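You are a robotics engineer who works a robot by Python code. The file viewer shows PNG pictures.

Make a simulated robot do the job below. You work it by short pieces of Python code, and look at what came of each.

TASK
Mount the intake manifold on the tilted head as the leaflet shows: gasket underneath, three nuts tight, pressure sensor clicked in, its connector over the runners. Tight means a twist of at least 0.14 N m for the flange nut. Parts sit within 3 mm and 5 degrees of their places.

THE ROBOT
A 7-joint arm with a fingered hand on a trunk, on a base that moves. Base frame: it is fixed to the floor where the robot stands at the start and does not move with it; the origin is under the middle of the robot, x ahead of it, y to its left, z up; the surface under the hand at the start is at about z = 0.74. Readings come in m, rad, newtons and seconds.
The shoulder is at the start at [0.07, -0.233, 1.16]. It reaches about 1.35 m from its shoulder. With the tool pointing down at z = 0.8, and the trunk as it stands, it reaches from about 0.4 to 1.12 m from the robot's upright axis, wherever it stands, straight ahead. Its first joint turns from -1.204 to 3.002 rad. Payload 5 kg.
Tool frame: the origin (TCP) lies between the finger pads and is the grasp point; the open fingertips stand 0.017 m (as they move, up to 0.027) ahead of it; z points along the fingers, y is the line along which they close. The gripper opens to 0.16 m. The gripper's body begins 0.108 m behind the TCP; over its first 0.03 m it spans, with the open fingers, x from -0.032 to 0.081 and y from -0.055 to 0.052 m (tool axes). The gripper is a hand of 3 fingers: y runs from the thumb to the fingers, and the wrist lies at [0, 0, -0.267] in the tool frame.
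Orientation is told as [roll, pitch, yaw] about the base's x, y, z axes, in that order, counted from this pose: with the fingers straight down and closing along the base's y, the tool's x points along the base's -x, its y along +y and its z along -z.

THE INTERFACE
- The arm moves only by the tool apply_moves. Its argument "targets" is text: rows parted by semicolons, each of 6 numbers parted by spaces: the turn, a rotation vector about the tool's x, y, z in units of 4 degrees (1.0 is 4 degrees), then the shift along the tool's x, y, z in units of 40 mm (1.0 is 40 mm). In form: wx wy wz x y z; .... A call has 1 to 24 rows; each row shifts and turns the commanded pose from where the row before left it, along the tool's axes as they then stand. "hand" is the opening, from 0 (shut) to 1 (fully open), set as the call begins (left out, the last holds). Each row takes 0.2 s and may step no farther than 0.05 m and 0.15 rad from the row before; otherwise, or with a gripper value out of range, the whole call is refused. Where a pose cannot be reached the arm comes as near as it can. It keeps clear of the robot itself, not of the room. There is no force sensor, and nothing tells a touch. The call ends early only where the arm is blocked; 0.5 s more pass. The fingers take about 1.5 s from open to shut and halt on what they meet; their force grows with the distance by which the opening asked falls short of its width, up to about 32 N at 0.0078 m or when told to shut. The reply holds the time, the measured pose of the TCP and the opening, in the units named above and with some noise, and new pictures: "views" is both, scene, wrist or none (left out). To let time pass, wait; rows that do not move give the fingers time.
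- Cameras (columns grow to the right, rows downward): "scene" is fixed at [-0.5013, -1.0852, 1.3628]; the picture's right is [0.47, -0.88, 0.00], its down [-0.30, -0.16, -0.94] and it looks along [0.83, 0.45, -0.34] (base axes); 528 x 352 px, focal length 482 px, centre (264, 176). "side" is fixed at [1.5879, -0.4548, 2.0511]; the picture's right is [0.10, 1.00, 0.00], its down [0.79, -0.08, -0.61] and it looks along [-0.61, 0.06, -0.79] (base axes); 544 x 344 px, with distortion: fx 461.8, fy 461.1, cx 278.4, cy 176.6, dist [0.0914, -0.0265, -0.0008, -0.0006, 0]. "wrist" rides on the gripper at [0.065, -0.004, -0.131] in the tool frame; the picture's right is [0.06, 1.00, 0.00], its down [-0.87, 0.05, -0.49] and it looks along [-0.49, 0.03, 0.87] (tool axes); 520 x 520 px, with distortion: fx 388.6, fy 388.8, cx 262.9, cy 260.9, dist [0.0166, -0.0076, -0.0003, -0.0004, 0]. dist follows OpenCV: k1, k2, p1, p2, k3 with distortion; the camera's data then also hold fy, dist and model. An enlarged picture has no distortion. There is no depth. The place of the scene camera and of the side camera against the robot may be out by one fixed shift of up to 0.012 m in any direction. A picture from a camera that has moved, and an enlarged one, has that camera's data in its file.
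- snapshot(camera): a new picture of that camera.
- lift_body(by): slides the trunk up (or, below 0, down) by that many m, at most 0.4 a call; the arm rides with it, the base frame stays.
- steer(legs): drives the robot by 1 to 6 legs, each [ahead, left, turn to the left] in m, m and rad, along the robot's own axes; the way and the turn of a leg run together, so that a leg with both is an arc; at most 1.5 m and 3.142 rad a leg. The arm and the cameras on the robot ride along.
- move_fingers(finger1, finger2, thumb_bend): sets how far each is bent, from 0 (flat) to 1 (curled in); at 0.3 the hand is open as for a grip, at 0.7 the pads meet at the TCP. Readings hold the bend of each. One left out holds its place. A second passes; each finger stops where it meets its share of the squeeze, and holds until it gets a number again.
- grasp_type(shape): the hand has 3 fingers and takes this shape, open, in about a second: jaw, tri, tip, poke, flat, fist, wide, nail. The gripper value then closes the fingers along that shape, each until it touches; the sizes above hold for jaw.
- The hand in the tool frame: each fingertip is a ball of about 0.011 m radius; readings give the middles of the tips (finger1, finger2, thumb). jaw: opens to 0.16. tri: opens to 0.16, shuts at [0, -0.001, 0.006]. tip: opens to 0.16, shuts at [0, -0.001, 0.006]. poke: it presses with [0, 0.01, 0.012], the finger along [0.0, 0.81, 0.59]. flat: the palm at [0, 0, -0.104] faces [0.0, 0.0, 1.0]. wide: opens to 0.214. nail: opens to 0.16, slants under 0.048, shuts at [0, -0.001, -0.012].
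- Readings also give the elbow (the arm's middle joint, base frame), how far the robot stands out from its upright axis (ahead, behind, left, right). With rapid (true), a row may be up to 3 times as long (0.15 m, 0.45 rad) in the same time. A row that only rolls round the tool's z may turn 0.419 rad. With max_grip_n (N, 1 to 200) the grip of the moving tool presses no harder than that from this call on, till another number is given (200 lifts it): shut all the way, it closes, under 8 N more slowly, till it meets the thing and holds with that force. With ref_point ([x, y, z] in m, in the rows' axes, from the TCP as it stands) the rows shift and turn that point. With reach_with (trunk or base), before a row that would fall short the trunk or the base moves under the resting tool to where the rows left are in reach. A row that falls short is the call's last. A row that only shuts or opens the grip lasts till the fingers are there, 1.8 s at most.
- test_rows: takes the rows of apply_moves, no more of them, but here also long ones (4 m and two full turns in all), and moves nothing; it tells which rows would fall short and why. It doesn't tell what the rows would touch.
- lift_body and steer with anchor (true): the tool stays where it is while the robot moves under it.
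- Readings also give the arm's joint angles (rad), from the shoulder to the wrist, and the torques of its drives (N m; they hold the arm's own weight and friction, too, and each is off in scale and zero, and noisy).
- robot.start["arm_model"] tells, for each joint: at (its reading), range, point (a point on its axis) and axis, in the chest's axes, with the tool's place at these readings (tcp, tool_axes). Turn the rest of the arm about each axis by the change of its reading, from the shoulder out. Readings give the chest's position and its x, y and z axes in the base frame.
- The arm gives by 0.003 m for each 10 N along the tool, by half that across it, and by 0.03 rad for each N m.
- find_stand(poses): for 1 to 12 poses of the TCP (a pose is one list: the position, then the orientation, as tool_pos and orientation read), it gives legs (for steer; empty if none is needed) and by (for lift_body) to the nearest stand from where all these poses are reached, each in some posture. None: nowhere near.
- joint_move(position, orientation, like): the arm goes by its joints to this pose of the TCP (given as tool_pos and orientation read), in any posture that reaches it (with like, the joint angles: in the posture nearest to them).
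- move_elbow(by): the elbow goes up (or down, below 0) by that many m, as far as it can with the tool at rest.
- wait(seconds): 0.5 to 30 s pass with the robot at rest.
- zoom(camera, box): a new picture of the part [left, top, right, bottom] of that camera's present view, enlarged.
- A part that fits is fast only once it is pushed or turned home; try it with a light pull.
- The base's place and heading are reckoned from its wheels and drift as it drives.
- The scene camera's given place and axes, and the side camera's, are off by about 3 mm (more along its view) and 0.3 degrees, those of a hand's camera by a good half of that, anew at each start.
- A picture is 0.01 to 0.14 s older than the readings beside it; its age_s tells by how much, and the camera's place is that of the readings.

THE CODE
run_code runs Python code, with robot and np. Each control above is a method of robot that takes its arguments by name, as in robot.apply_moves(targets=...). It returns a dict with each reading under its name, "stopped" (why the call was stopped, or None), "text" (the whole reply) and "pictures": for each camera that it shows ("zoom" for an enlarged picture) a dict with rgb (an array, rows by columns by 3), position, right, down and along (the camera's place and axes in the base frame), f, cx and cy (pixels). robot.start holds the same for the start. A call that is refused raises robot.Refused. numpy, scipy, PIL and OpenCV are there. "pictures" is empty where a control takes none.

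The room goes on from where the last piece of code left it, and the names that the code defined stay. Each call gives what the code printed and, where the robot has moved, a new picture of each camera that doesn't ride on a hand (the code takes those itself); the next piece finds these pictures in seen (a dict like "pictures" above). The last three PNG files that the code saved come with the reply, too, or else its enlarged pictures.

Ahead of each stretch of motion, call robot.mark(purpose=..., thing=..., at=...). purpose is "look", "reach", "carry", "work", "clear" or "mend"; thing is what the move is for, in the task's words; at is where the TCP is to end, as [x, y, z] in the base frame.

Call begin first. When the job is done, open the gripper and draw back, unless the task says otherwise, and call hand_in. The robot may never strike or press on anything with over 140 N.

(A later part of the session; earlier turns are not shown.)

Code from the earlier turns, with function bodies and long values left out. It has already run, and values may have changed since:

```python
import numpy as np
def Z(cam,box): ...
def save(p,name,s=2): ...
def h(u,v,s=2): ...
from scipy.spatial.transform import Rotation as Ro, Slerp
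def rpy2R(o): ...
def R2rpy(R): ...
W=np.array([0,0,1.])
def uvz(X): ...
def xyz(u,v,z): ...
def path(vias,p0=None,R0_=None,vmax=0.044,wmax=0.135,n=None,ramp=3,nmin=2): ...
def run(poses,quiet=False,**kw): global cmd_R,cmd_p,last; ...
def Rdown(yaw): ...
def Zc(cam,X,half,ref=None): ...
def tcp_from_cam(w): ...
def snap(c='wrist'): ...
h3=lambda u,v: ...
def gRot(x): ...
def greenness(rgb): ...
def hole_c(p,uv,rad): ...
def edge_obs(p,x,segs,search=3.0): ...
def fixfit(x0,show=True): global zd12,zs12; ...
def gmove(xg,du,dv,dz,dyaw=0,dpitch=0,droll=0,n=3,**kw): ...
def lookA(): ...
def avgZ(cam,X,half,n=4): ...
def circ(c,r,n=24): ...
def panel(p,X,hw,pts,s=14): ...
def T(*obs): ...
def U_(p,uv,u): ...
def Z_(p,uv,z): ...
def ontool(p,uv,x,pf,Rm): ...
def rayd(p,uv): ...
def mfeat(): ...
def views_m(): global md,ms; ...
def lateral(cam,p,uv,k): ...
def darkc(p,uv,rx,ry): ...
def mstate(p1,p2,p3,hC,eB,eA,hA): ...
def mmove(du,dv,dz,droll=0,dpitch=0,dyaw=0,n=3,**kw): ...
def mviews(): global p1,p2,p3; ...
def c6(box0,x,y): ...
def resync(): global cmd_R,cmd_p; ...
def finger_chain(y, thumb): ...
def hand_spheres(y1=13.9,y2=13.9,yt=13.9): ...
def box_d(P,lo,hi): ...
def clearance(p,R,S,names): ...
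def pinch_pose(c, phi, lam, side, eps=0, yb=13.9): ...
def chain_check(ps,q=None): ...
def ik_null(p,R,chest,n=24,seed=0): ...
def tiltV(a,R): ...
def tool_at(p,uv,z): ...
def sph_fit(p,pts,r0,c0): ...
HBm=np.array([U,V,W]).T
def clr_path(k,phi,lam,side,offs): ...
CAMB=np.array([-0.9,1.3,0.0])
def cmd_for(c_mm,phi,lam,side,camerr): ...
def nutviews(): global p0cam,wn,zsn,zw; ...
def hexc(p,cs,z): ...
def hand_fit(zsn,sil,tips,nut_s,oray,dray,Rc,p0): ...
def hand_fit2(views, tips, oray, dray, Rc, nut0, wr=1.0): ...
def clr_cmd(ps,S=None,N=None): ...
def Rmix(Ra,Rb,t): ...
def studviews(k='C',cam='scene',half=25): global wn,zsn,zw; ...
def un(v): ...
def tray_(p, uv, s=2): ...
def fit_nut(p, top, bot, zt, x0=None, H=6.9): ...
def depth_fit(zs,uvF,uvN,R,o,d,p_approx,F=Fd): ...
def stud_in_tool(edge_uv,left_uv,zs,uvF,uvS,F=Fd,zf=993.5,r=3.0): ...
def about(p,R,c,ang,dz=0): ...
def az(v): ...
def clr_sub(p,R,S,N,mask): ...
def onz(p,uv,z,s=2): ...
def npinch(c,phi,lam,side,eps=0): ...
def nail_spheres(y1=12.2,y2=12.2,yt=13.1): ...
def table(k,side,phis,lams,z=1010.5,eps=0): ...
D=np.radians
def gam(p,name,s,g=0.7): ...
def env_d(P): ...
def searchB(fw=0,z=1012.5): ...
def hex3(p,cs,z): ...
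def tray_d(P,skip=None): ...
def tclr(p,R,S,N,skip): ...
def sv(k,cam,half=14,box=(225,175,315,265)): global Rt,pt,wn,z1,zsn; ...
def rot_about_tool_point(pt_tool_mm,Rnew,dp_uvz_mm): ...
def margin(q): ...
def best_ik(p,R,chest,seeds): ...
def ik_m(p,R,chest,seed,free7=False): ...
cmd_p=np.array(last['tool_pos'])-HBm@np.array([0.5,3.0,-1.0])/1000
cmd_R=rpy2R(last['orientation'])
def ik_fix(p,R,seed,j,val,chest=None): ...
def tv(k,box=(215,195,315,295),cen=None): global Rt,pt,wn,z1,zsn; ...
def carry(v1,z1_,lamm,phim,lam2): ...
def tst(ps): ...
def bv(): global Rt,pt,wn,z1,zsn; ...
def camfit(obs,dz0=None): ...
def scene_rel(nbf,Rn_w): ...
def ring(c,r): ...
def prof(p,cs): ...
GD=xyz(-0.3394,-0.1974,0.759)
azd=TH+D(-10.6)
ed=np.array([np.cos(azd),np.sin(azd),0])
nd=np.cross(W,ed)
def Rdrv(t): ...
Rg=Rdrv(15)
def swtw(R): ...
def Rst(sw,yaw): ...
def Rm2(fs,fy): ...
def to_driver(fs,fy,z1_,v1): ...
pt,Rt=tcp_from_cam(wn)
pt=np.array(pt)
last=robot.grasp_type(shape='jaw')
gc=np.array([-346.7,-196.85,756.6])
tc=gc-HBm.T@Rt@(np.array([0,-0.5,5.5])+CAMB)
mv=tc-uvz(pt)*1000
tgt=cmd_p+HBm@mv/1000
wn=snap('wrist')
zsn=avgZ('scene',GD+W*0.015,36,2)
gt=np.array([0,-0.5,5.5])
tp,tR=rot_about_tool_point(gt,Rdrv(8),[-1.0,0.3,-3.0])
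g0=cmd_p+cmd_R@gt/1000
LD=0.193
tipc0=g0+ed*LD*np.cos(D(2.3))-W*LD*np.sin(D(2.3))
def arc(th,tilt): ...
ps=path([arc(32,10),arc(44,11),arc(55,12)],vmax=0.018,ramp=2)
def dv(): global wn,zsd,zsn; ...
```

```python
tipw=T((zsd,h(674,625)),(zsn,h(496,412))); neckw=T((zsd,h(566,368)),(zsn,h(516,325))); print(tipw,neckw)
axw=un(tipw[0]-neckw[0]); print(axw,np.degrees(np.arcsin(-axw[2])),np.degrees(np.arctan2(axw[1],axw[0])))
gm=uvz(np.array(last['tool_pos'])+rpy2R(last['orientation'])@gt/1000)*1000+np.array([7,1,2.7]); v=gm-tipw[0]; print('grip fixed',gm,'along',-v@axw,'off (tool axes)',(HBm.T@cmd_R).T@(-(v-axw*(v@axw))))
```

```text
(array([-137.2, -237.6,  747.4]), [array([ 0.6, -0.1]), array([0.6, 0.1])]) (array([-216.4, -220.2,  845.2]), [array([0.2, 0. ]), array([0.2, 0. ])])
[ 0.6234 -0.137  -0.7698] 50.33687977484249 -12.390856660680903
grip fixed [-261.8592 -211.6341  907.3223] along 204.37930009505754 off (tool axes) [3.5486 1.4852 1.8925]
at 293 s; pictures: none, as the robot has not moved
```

```python
OFD=uvz(cmd_p+cmd_R@gt/1000)*1000-gm     # commanded - fixed
rim=xyz(*((np.array([-142.5,-236.4,743.3])+OFD)/1000)); tipf=rim+ed*0.007
ld=un(0.42*ed+0.9*nd); upf=un(W+np.tan(D(5))*ld)
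Rfin=Ro.from_rotvec(np.cross(W,ld)*D(5)).as_matrix()@Rdown(azd)
def arc2(th,L,R,mix):
    up=-ed*np.cos(D(th))+W*np.sin(D(th)); perp=ed*np.sin(D(th))+W*np.cos(D(th))
    g=rim+perp*(0.007+0.004*(1-mix))+up*L+mix*(upf-W)*L
    return g-R@gt/1000,R
Ra=cmd_R.copy()
print(uvz(arc2(50.3,0.204,Ra,0)[0]),uvz(cmd_p))
vs=[arc2(62,0.203,Rmix(Ra,Rfin,0.3),0.2),arc2(76,0.201,Rmix(Ra,Rfin,0.65),0.55),arc2(90,0.198,Rfin,1)]
ps=path(vs,vmax=0.018,ramp=3); print(len(ps),tst(ps),np.round(chain_check(ps)[-1],2))
robot.mark(purpose='carry',thing='nut driver',at=[float(x) for x in ps[-1][0]])
run(ps)
def dv():
    global wn,zsd,zsn
    wn=snap('wrist'); gam(wn,'c.png',2,0.8); c_=cmd_p-W*0.085
    zsd=Zc('side',c_,42); gam(zsd,'a.png',2); zsn=Zc('scene',c_,62); gam(zsn,'b.png',3)
dv()
```

```text
[-0.2696 -0.2169  0.9096] [-0.2692 -0.2145  0.9097]
11 every row is in reach [ 1.    1.21 -1.23  0.91 -1.27 -0.12 -0.82  0.  ]
t 295.8 stopped None uvz [-0.1305 -0.2224  0.9479] rpy [-4.35  2.23 26.64] w 0.0281 | err mm [1.01 3.95 4.93] deg [0.1  0.19 0.12]
   q [0.988, 1.234, -1.197, 0.946, -1.285, -0.129, -0.806] elbow [0.2185, -0.4924, 1.4243] trunk [-0.921, 0.019]
   tips [[0.0158, 0.0195, 0.0056], [-0.0151, 0.0238, 0.0056], [0.0003, -0.0272, 0.0043]] tau [25.63, 21.15, 9.98, 1.48, 1.4, 0.0, -0.04]
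at 296 s; pictures: scene, side, c.png, a.png, b.png
```

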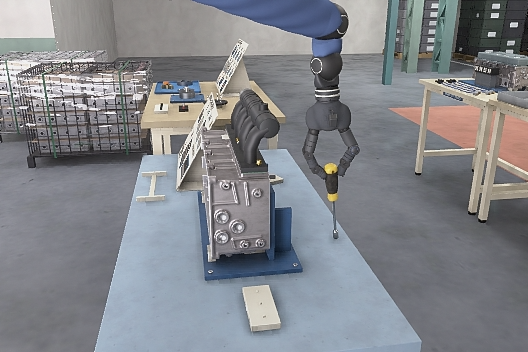

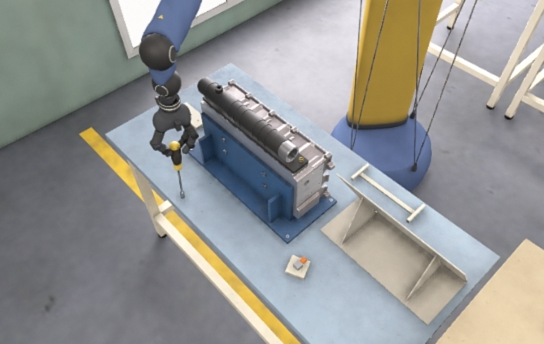

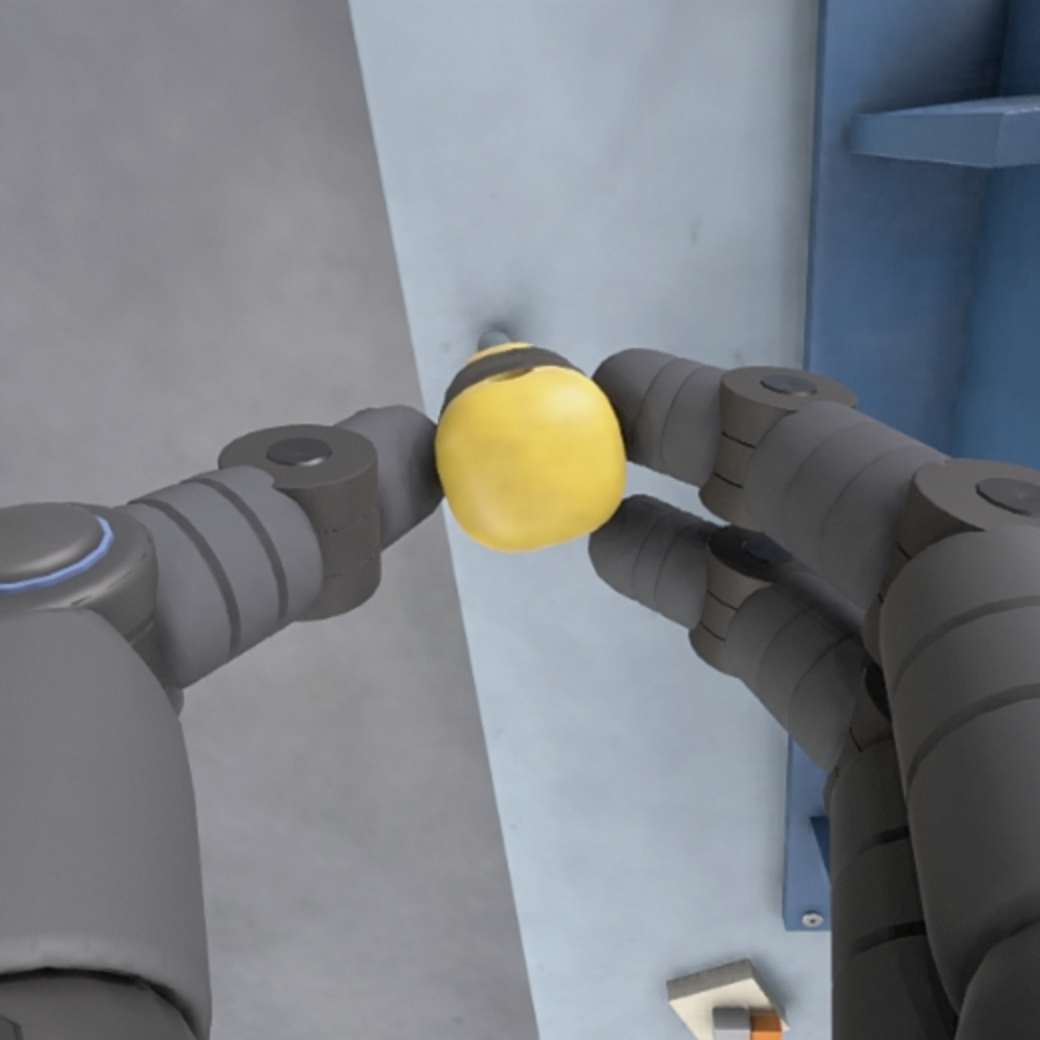

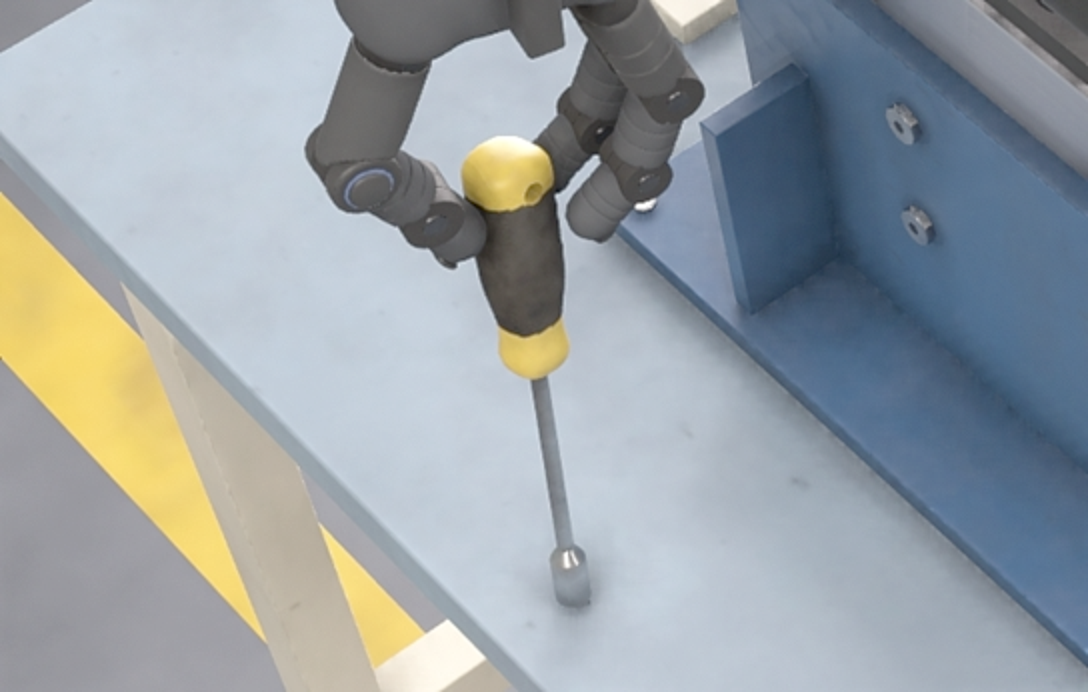

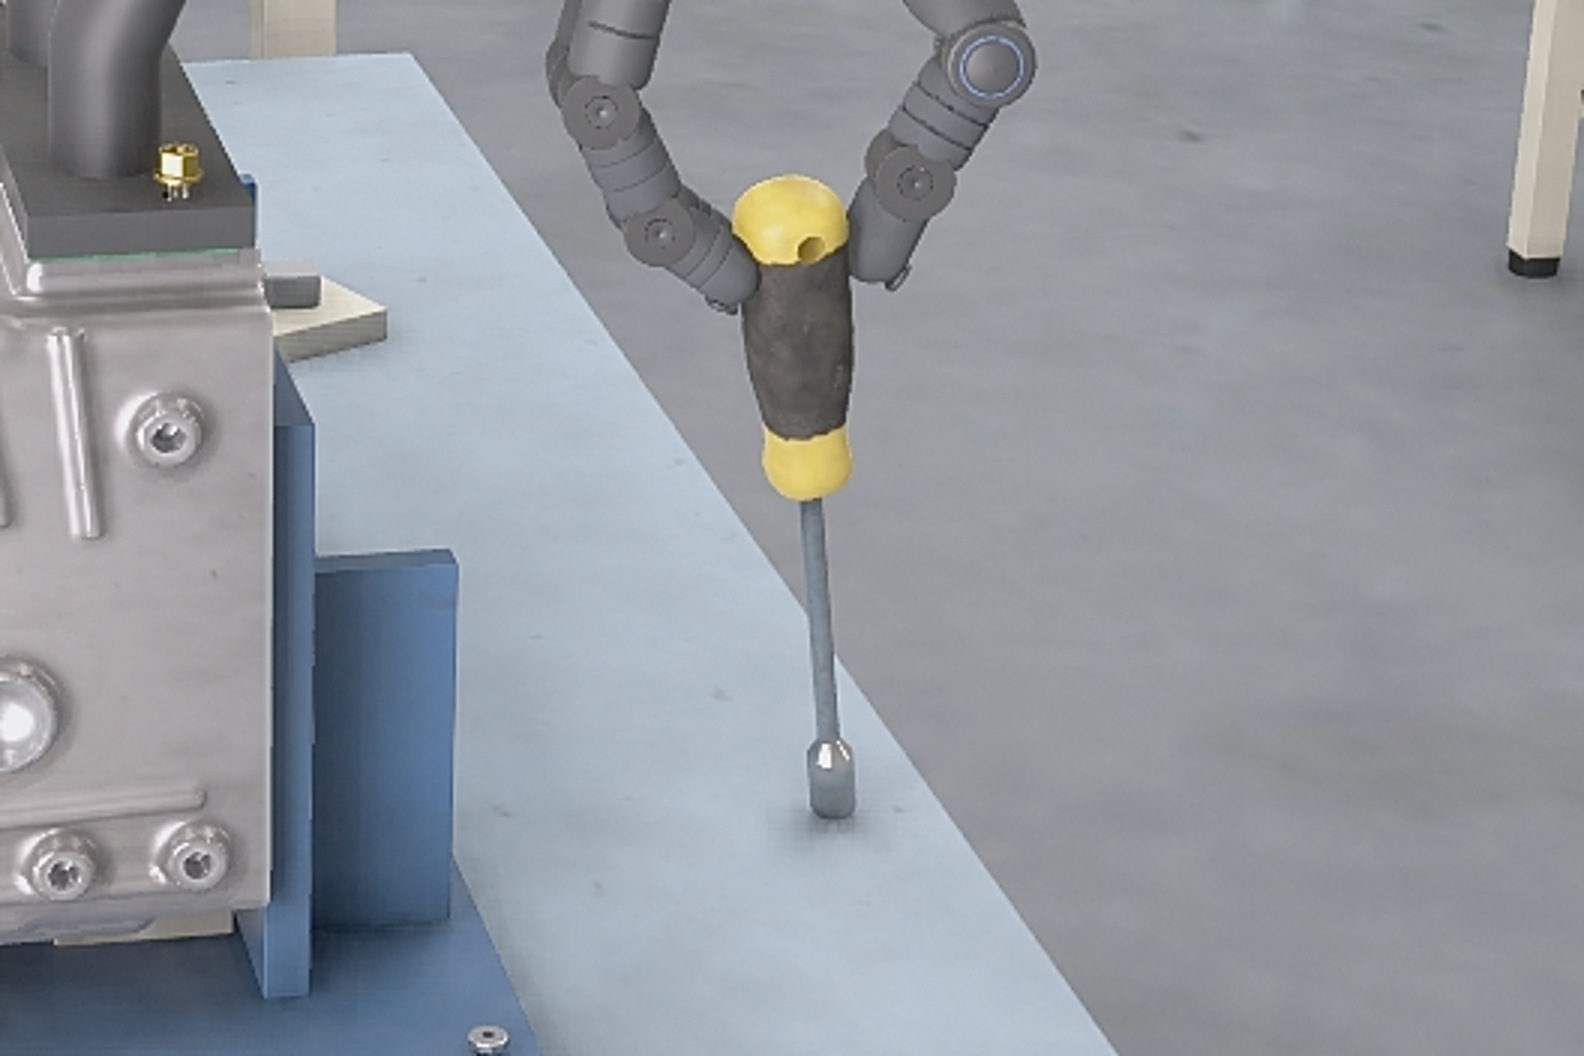

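```python
tipw=T((zsd,h(573,596)),(zsn,h3(833,807))); neckw=T((zsd,h(537,362)),(zsn,h3(810,478))); buttw=T((zsd,h(508,172)),(zsn,h3(790,215))); print(tipw,neckw,buttw)
up=un(buttw[0]-tipw[0]); upb=HBm@up; print('lean along ed, nd (deg)',np.degrees(upb@ed),np.degrees(upb@nd),'axis in tool',-cmd_R.T@upb)
gm=uvz(np.array(last['tool_pos'])+rpy2R(last['orientation'])@gt/1000)*1000+np.array([7,1,2.7]); v=gm-tipw[0]; print('grip fixed',gm,'along',v@up,'axis off (tool)',(HBm.T@cmd_R).T@(-(v-up*(v@up))))
```

```text
(array([-100. , -255.1,  743.8]), [array([ 0.4, -0. ]), array([0.4, 0. ])]) (array([-117.5, -235.5,  868.4]), [array([0. , 0.1]), array([0.1, 0. ])]) (array([-130.6, -220.6,  960.1]), [array([-0.1,  0.1]), array([0., 0.])])
lean along ed, nd (deg) -9.436325985512157 7.3270508992174905 axis in tool [-0.2008 -0.0505  0.9783]
grip fixed [-123.867  -222.3025  945.158 ] along 205.3505070957625 axis off (tool) [ 4.3029 -1.5346  0.804 ]
at 296 s; pictures: none, as the robot has not moved
```

```python
gf=xyz(*(tipw[0]/1000))+upf*0.2; dd=(gf-xyz(*(gm/1000))); dd[2]=-0.0005; dd-=cmd_R[:,1]*0.0; print(HBm.T@dd*1000)
ps=path([(cmd_p+dd,cmd_R)],n=8); print(tst(ps))
robot.mark(purpose='carry',thing='nut driver',at=[float(x) for x in ps[-1][0]])
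run(ps); dv()
```

```text
[ 34.0182 -18.6272  -0.5   ]
every row is in reach
t 297.7 stopped None uvz [-0.0973 -0.243   0.9447] rpy [-4.7   2.29 26.7 ] w 0.0283 | err mm [0.21 2.   2.23] deg [-0.23  0.09  0.19]
   q [1.038, 1.159, -1.206, 0.845, -1.297, -0.157, -0.84] elbow [0.2581, -0.4709, 1.4115] trunk [-0.921, 0.019]
   tips [[0.0152, 0.0217, 0.006], [-0.0151, 0.0238, 0.0056], [-0.0006, -0.0279, 0.0052]] tau [32.2, 25.67, 13.24, 1.59, 0.51, -0.49, 0.26]
at 298 s; pictures: scene, side, c.png, a.png, b.png
```

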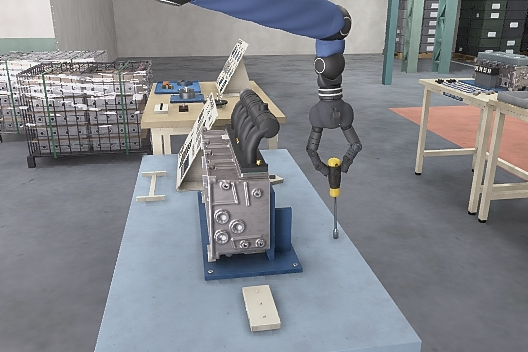

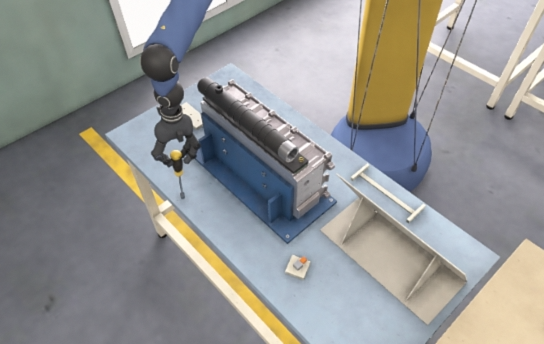

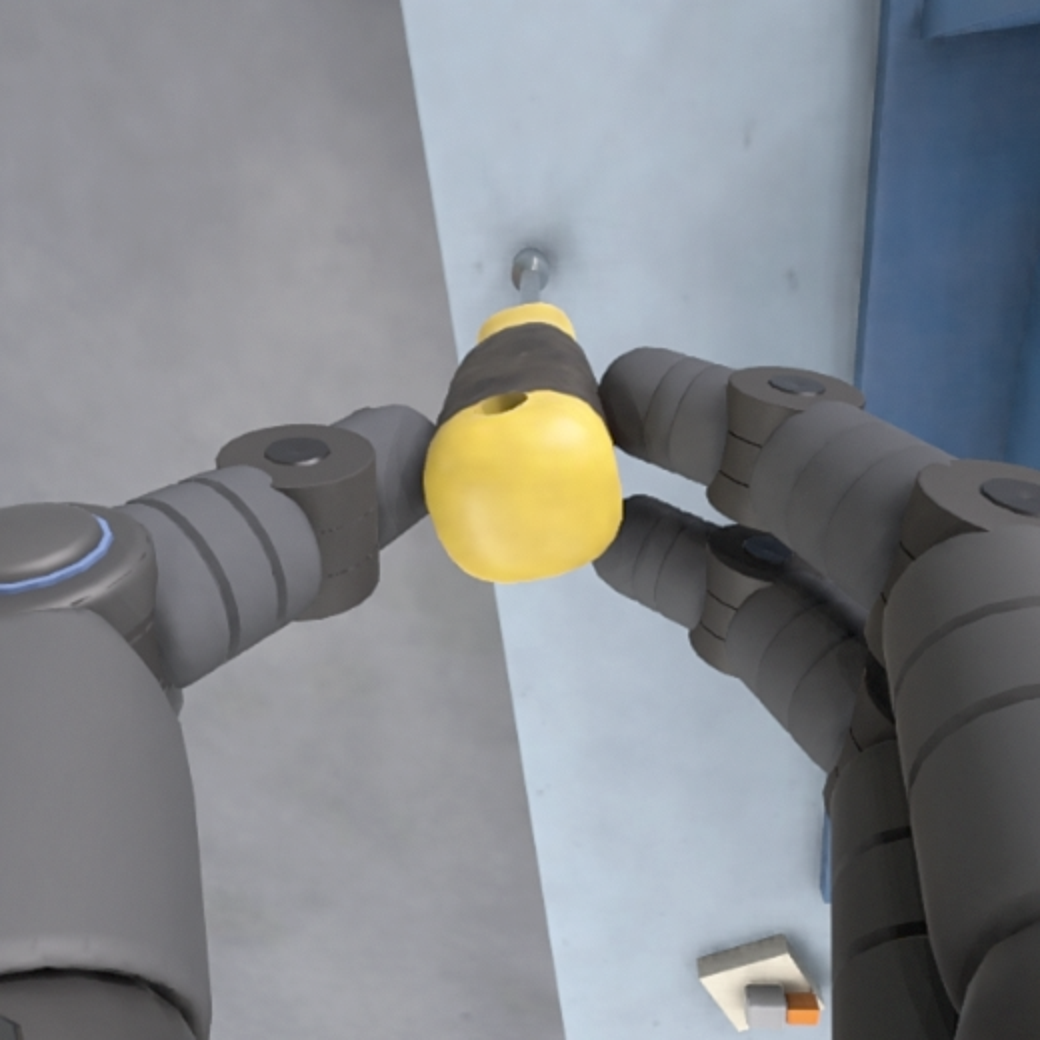

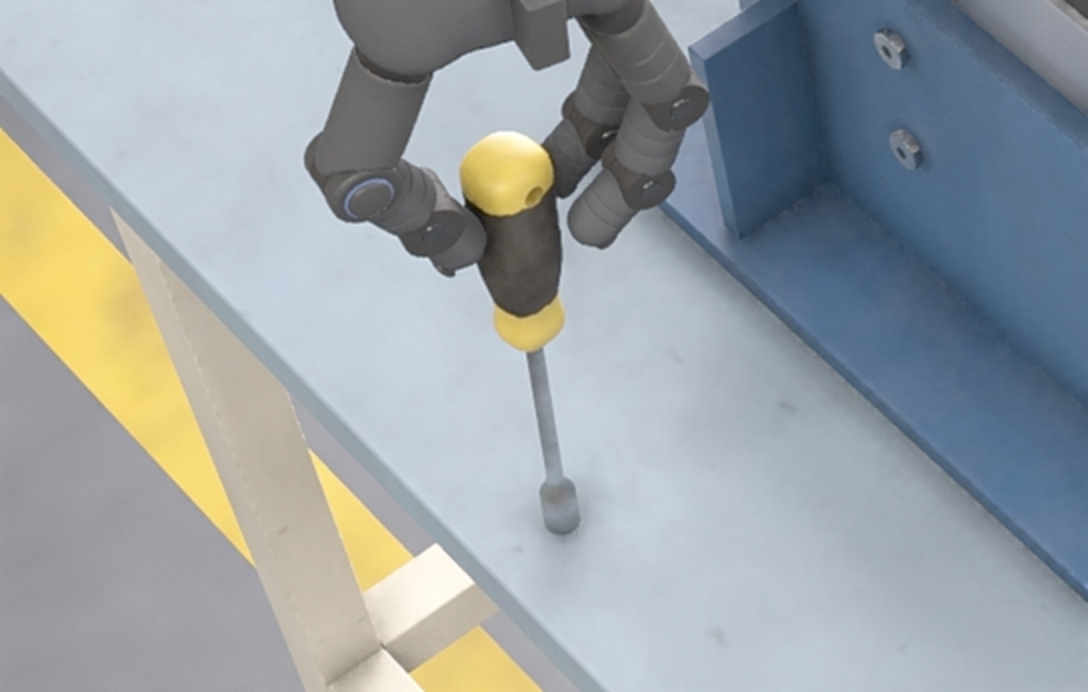

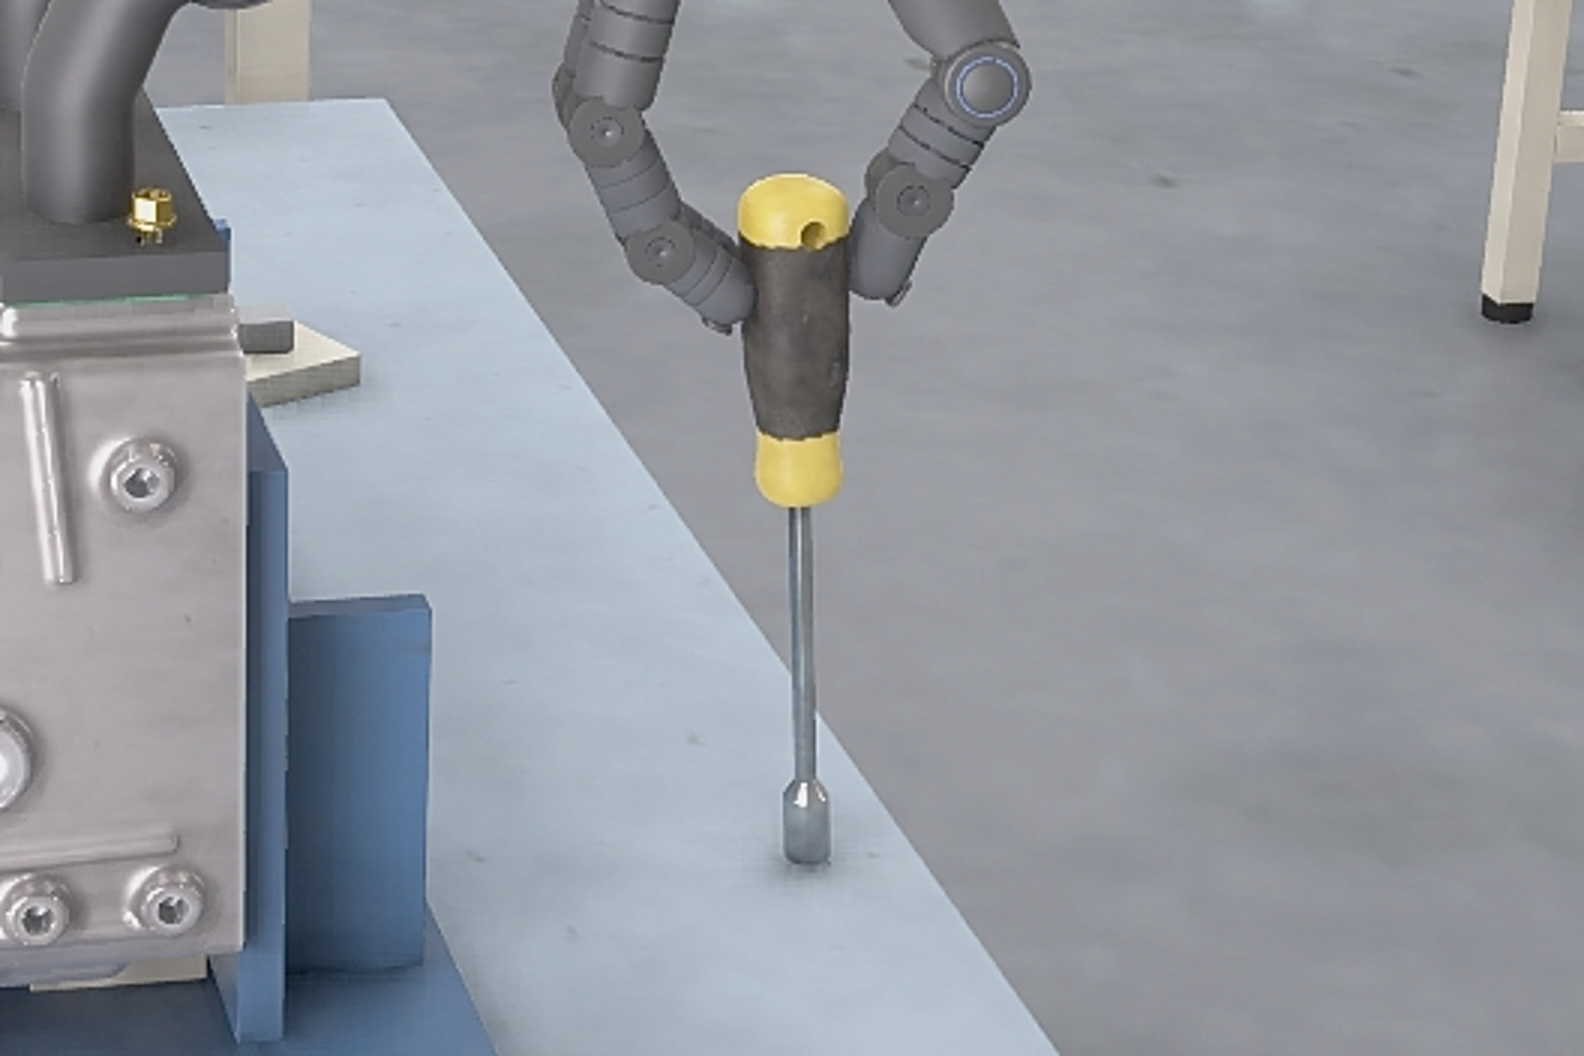

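```python
def dmeas(t,b):
    tipw=T((zsd,h(*t[0])),(zsn,h3(*t[1]))); buttw=T((zsd,h(*b[0])),(zsn,h3(*b[1]))); print(tipw,buttw)
    up=un(buttw[0]-tipw[0]); upb=HBm@up; Rr=rpy2R(last['orientation']); print('lean along ed, nd (deg)',np.degrees(upb@ed),np.degrees(upb@nd),'axis in tool deg',np.degrees(-Rr.T@upb)[:2])
    return tipw[0],up
tp_,up=dmeas(((561,523),(807,852)),((506,170),(794,205)))
pt,Rt=tcp_from_cam(wn); pt=np.array(pt)
for uv,z in (((523,485),-17),((531,272),185)): print(onz(wn,uv,z))
zz=Z('wrist',[190,100,340,300]); gam(zz,'a.png',2,0.7)
```

```text
(array([ -99.2, -255.7,  743.4]), [array([ 0.6, -0.1]), array([0.7, 0.1])]) (array([ -94.2, -240.8,  964.6]), [array([0. , 0.1]), array([0.1, 0. ])])
lean along ed, nd (deg) 0.5616476598284247 4.021674694854396 axis in tool deg [-1.7173  0.6721]
[  8.4853  -2.3054 -17.    ]
[  0.7108   0.5033 185.    ]
at 298 s; pictures: a.png
```

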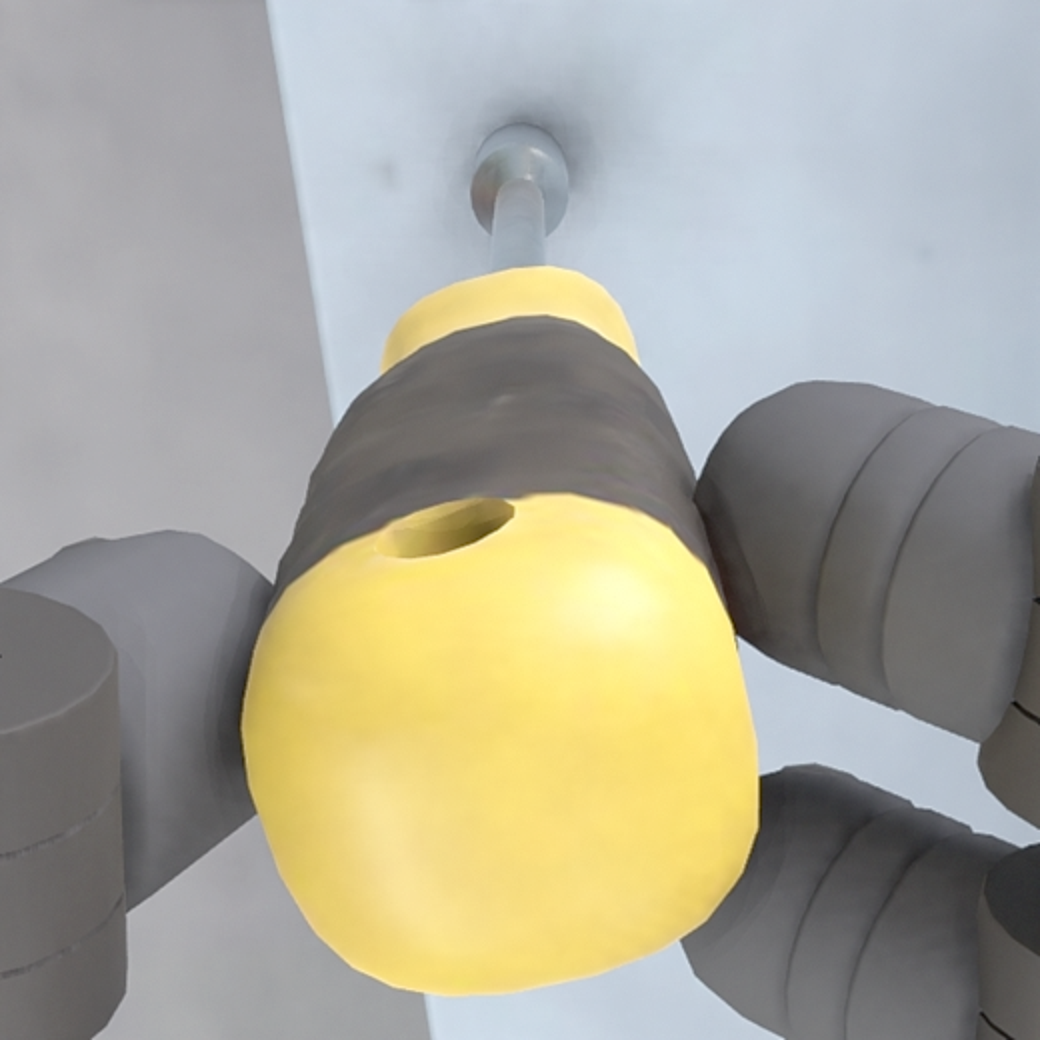

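```python
print(cmd_p, cmd_R, uvz(cmd_p))
print({k:v for k,v in last.items() if k not in ('pictures',)})
```

```text
[ 0.6424 -0.6829  0.9425] [[-0.8942 -0.4477  0.0024]
 [-0.4462  0.8907 -0.0871]
 [ 0.0369 -0.079  -0.9962]] [-0.0975 -0.245   0.9425]
{'stopped': None, 'text': "clock: 297.7\ntool_pos: [0.6414, -0.6812, 0.9447]\norientation: [-0.082, 0.04, 0.466]\nwidth: 0.0283\nshape: jaw\nbend: [0.65, 0.64, 0.62]\nfingertips: [[0.0152, 0.0217, 0.006], [-0.0151, 0.0238, 0.0056], [-0.0006, -0.0279, 0.0052]]\njoint angles: [1.038, 1.159, -1.206, 0.845, -1.297, -0.157, -0.84]\njoint torques: [32.2, 25.67, 13.24, 1.59, 0.51, -0.49, 0.26]\nelbow: [0.2581, -0.4709, 1.4115]\njoints allow a turn about the tool's z of: [4.014, -2.269]\ntrunk travel left (down, up): [-0.921, 0.019]\nrobot x, y, heading: [-0.0401, 0.2589, -0.006]\nstands out: [0.741, 0.28, 0.28, 1.011]\nchest position: [-0.031, 0.2516, 1.5313]\nchest axes: [[1.0, -0.0069, -0.0035], [0.0069, 1.0, 0.0068], [0.0034, -0.0068, 1.0]]", 'clock': 297.7, 'tool_pos': [0.6414, -0.6812, 0.9447], 'orientation': [-0.082, 0.04, 0.466], 'width': 0.0283, 'shape': 'jaw', 'bend': [0.65, 0.64, 0.62], 'fingertips': [[0.0152, 0.0217, 0.006], [-0.0151, 0.0238, 0.0056], [-0.0006, -0.0279, 0.0052]], 'joint angles': [1.038, 1.159, -1.206, 0.845, -1.297, -0.157, -0.84], 'joint torques': [32.2, 25.67, 13.24, 1.59, 0.51, -0.49, 0.26], 'elbow': [0.2581, -0.4709, 1.4115], "joints allow a turn about the tool's z of": [4.014, -2.269], 'trunk travel left (down, up)': [-0.921, 0.019], 'robot x, y, heading': [-0.0401, 0.2589, -0.006], 'stands out': [0.741, 0.28, 0.28, 1.011], 'chest position': [-0.031, 0.2516, 1.5313], 'chest axes': [[1.0, -0.0069, -0.0035], [0.0069, 1.0, 0.0068], [0.0034, -0.0068, 1.0]]}
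at 298 s; pictures: none, as the robot has not moved
```

```python
s1=snap('scene'); s2=snap('side'); w=snap('wrist')
save(s1,'s1.png',2); save(s2,'s2.png',2); save(w,'w.png',2)
```

```text
at 298 s; pictures: s1.png, s2.png, w.png
```

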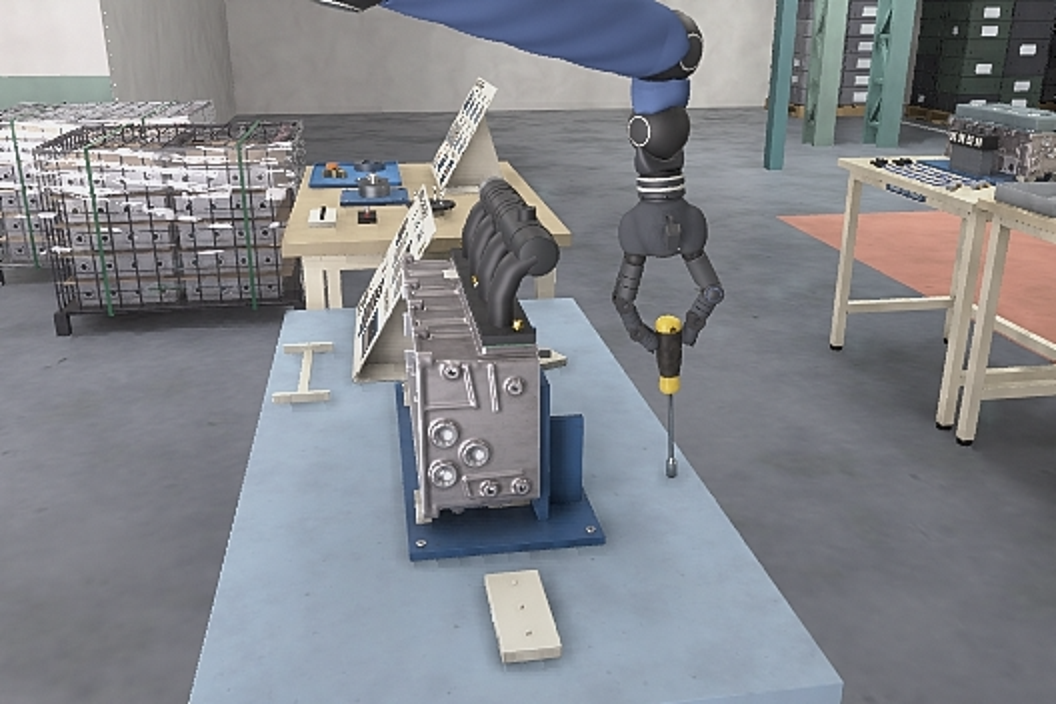

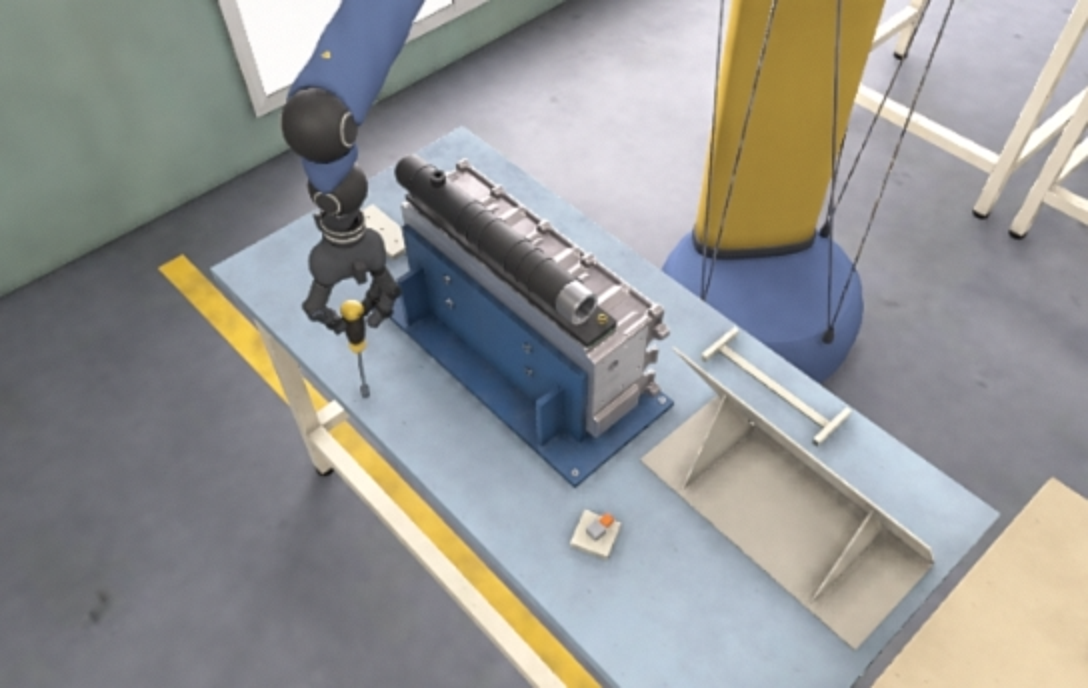

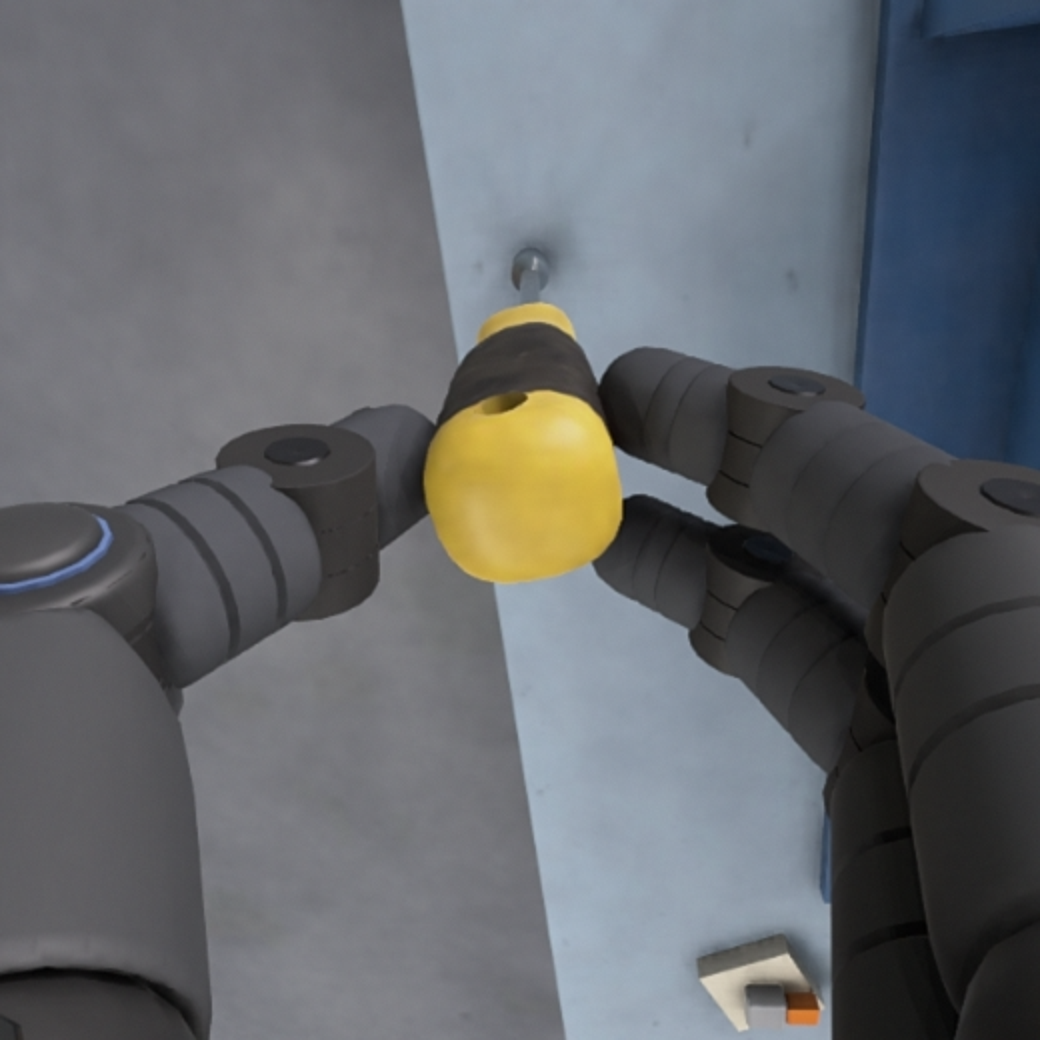

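```python
print(ed,nd,cmd_R[:,0],cmd_R[:,1])
tipT=np.array([0,0.7,203.])
# lean: +3.9 deg toward ed, -1 deg along nd
rv=np.cross(W,ed)*D(3.9)+np.cross(W,nd)*D(-1.0)
Rn=Ro.from_rotvec(rv).as_matrix()@cmd_R
pn,Rn=rot_about_tool_point(tipT,Rn,(0,0,0))
print(uvz(pn)-uvz(cmd_p),np.degrees(R2rpy(Rn)))
ps=path([(pn,Rn)],n=3); print(tst(ps)); print(chain_check(ps))
dv()
```

```text
[0.8942 0.4478 0.    ] [-0.4478  0.8942  0.    ] [-0.8942 -0.4462  0.0369] [-0.4477  0.8907 -0.079 ]
[ 0.0129 -0.006  -0.0007] [-3.5339  6.0132 26.5872]
every row is in reach
[[ 1.0644  1.1115 -1.225   0.7482 -1.3099 -0.1572 -0.8841  0.    ]
 [ 1.1031  1.0605 -1.2524  0.6629 -1.3408 -0.1779 -0.9142  0.    ]
 [ 1.1159  1.0421 -1.2622  0.631  -1.3499 -0.184  -0.9259  0.    ]]
at 298 s; pictures: scene, side, c.png, a.png, b.png
```

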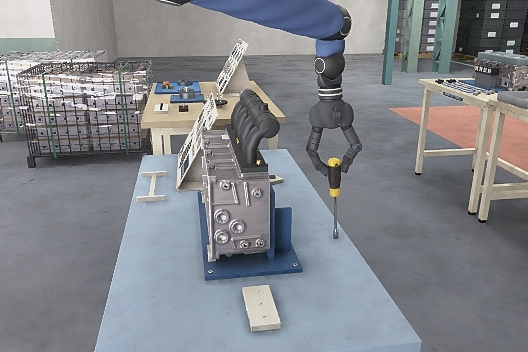

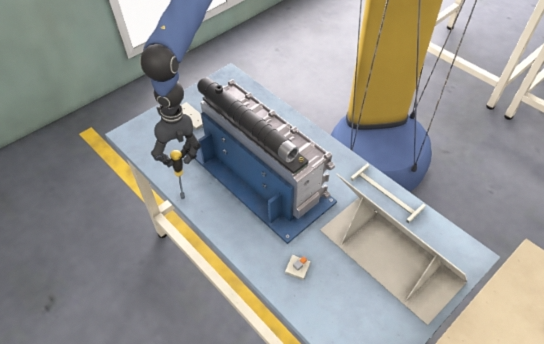

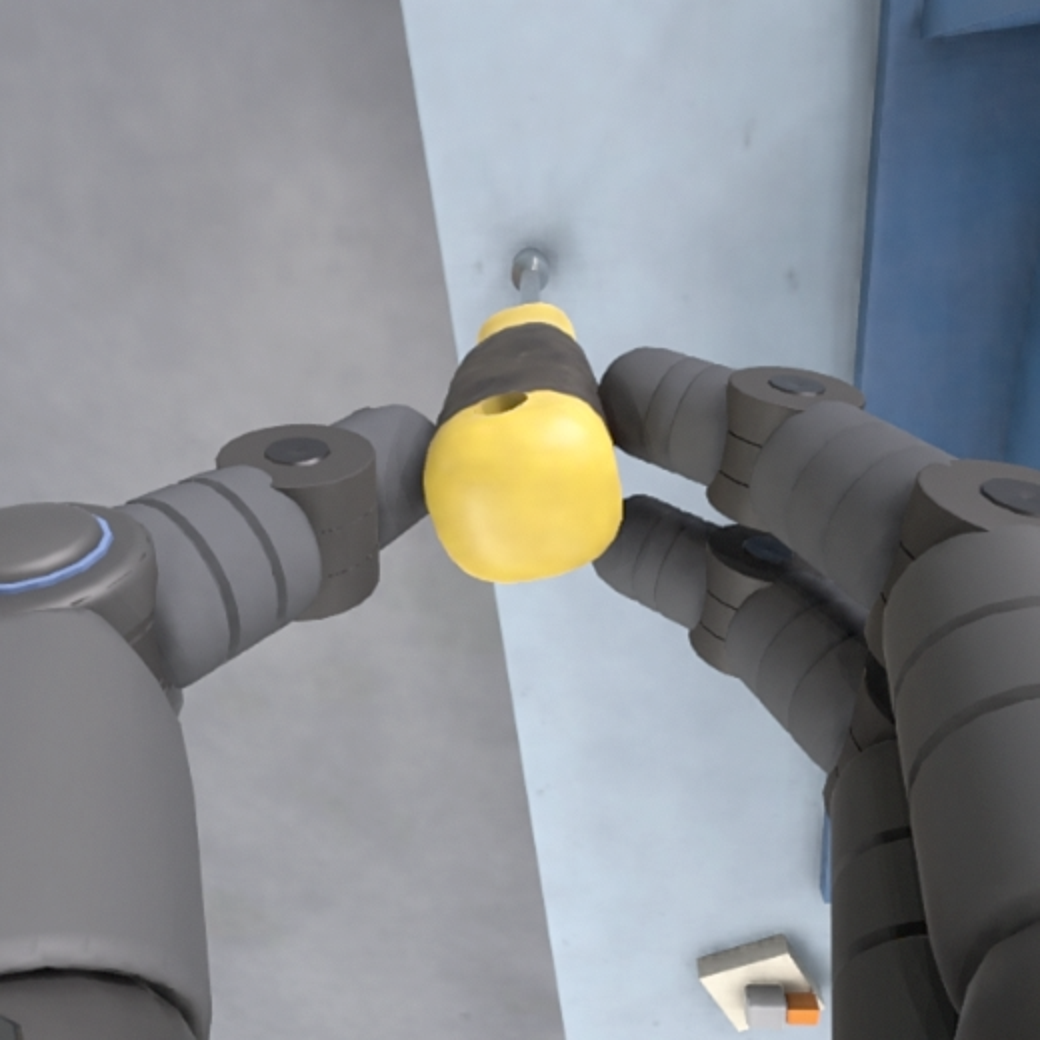

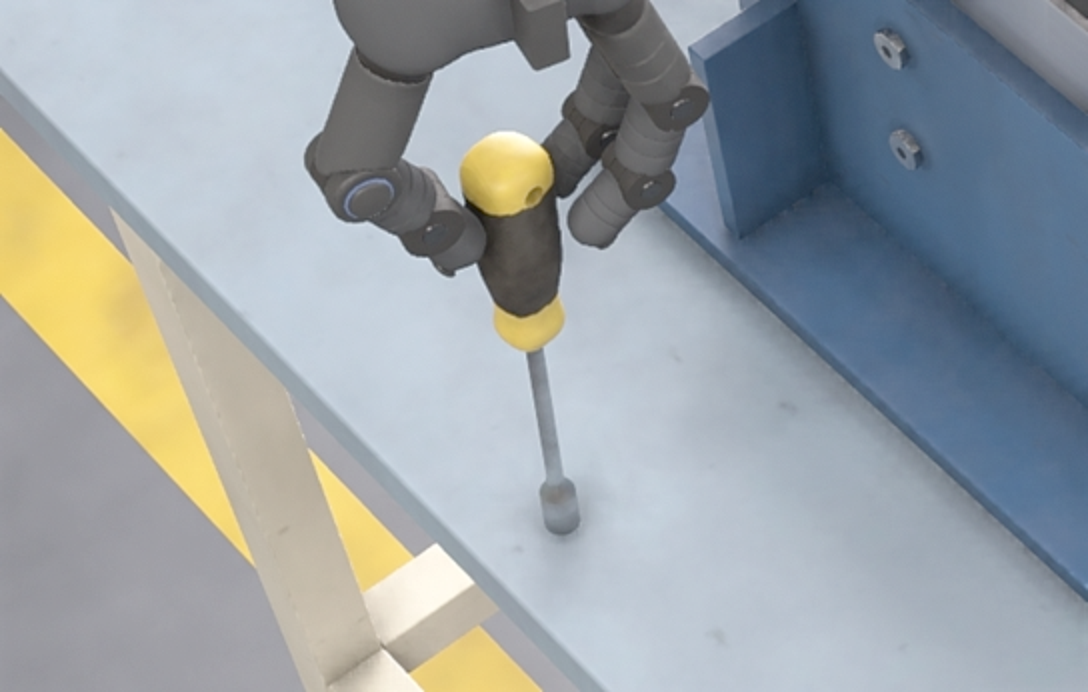

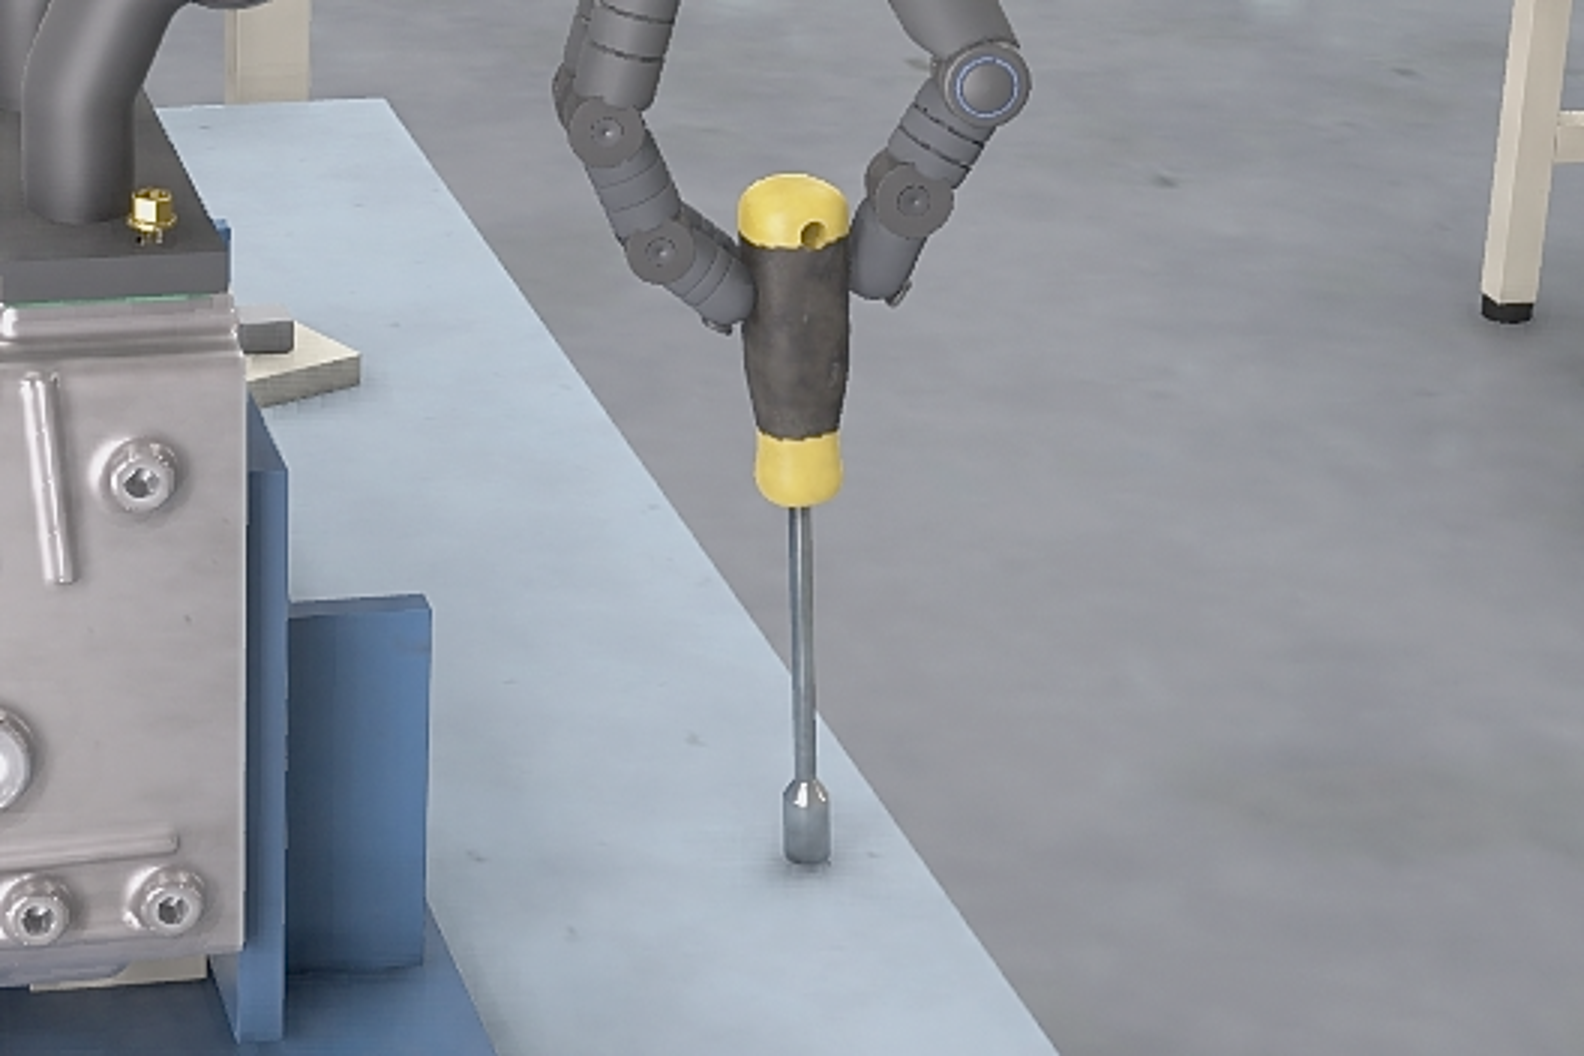

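```python
rv=np.cross(W,ed)*D(2.4)+np.cross(W,nd)*D(0.5)
Rn=Ro.from_rotvec(rv).as_matrix()@cmd_R
pn,Rn=rot_about_tool_point(tipT,Rn,(0,0,0))
ps=path([(pn,Rn)],n=3); print(tst(ps))
robot.mark(purpose='reach',thing='nut driver',at=[float(x) for x in pn])
run(ps)
dv()
```

```text
every row is in reach
t 298.6 stopped None uvz [-0.088  -0.2422  0.9426] rpy [-4.87  4.3  26.64] w 0.0283 | err mm [0.82 2.59 0.76] deg [ 0.25 -0.12  0.14]
   q [1.063, 1.126, -1.223, 0.81, -1.323, -0.19, -0.84] elbow [0.2735, -0.4646, 1.4085] trunk [-0.921, 0.019]
   tips [[0.0152, 0.0217, 0.006], [-0.0151, 0.0238, 0.0056], [-0.0006, -0.0279, 0.0052]] tau [32.62, 24.12, 12.85, 2.31, 0.23, -0.16, 0.12]
at 299 s; pictures: scene, side, c.png, a.png, b.png
```

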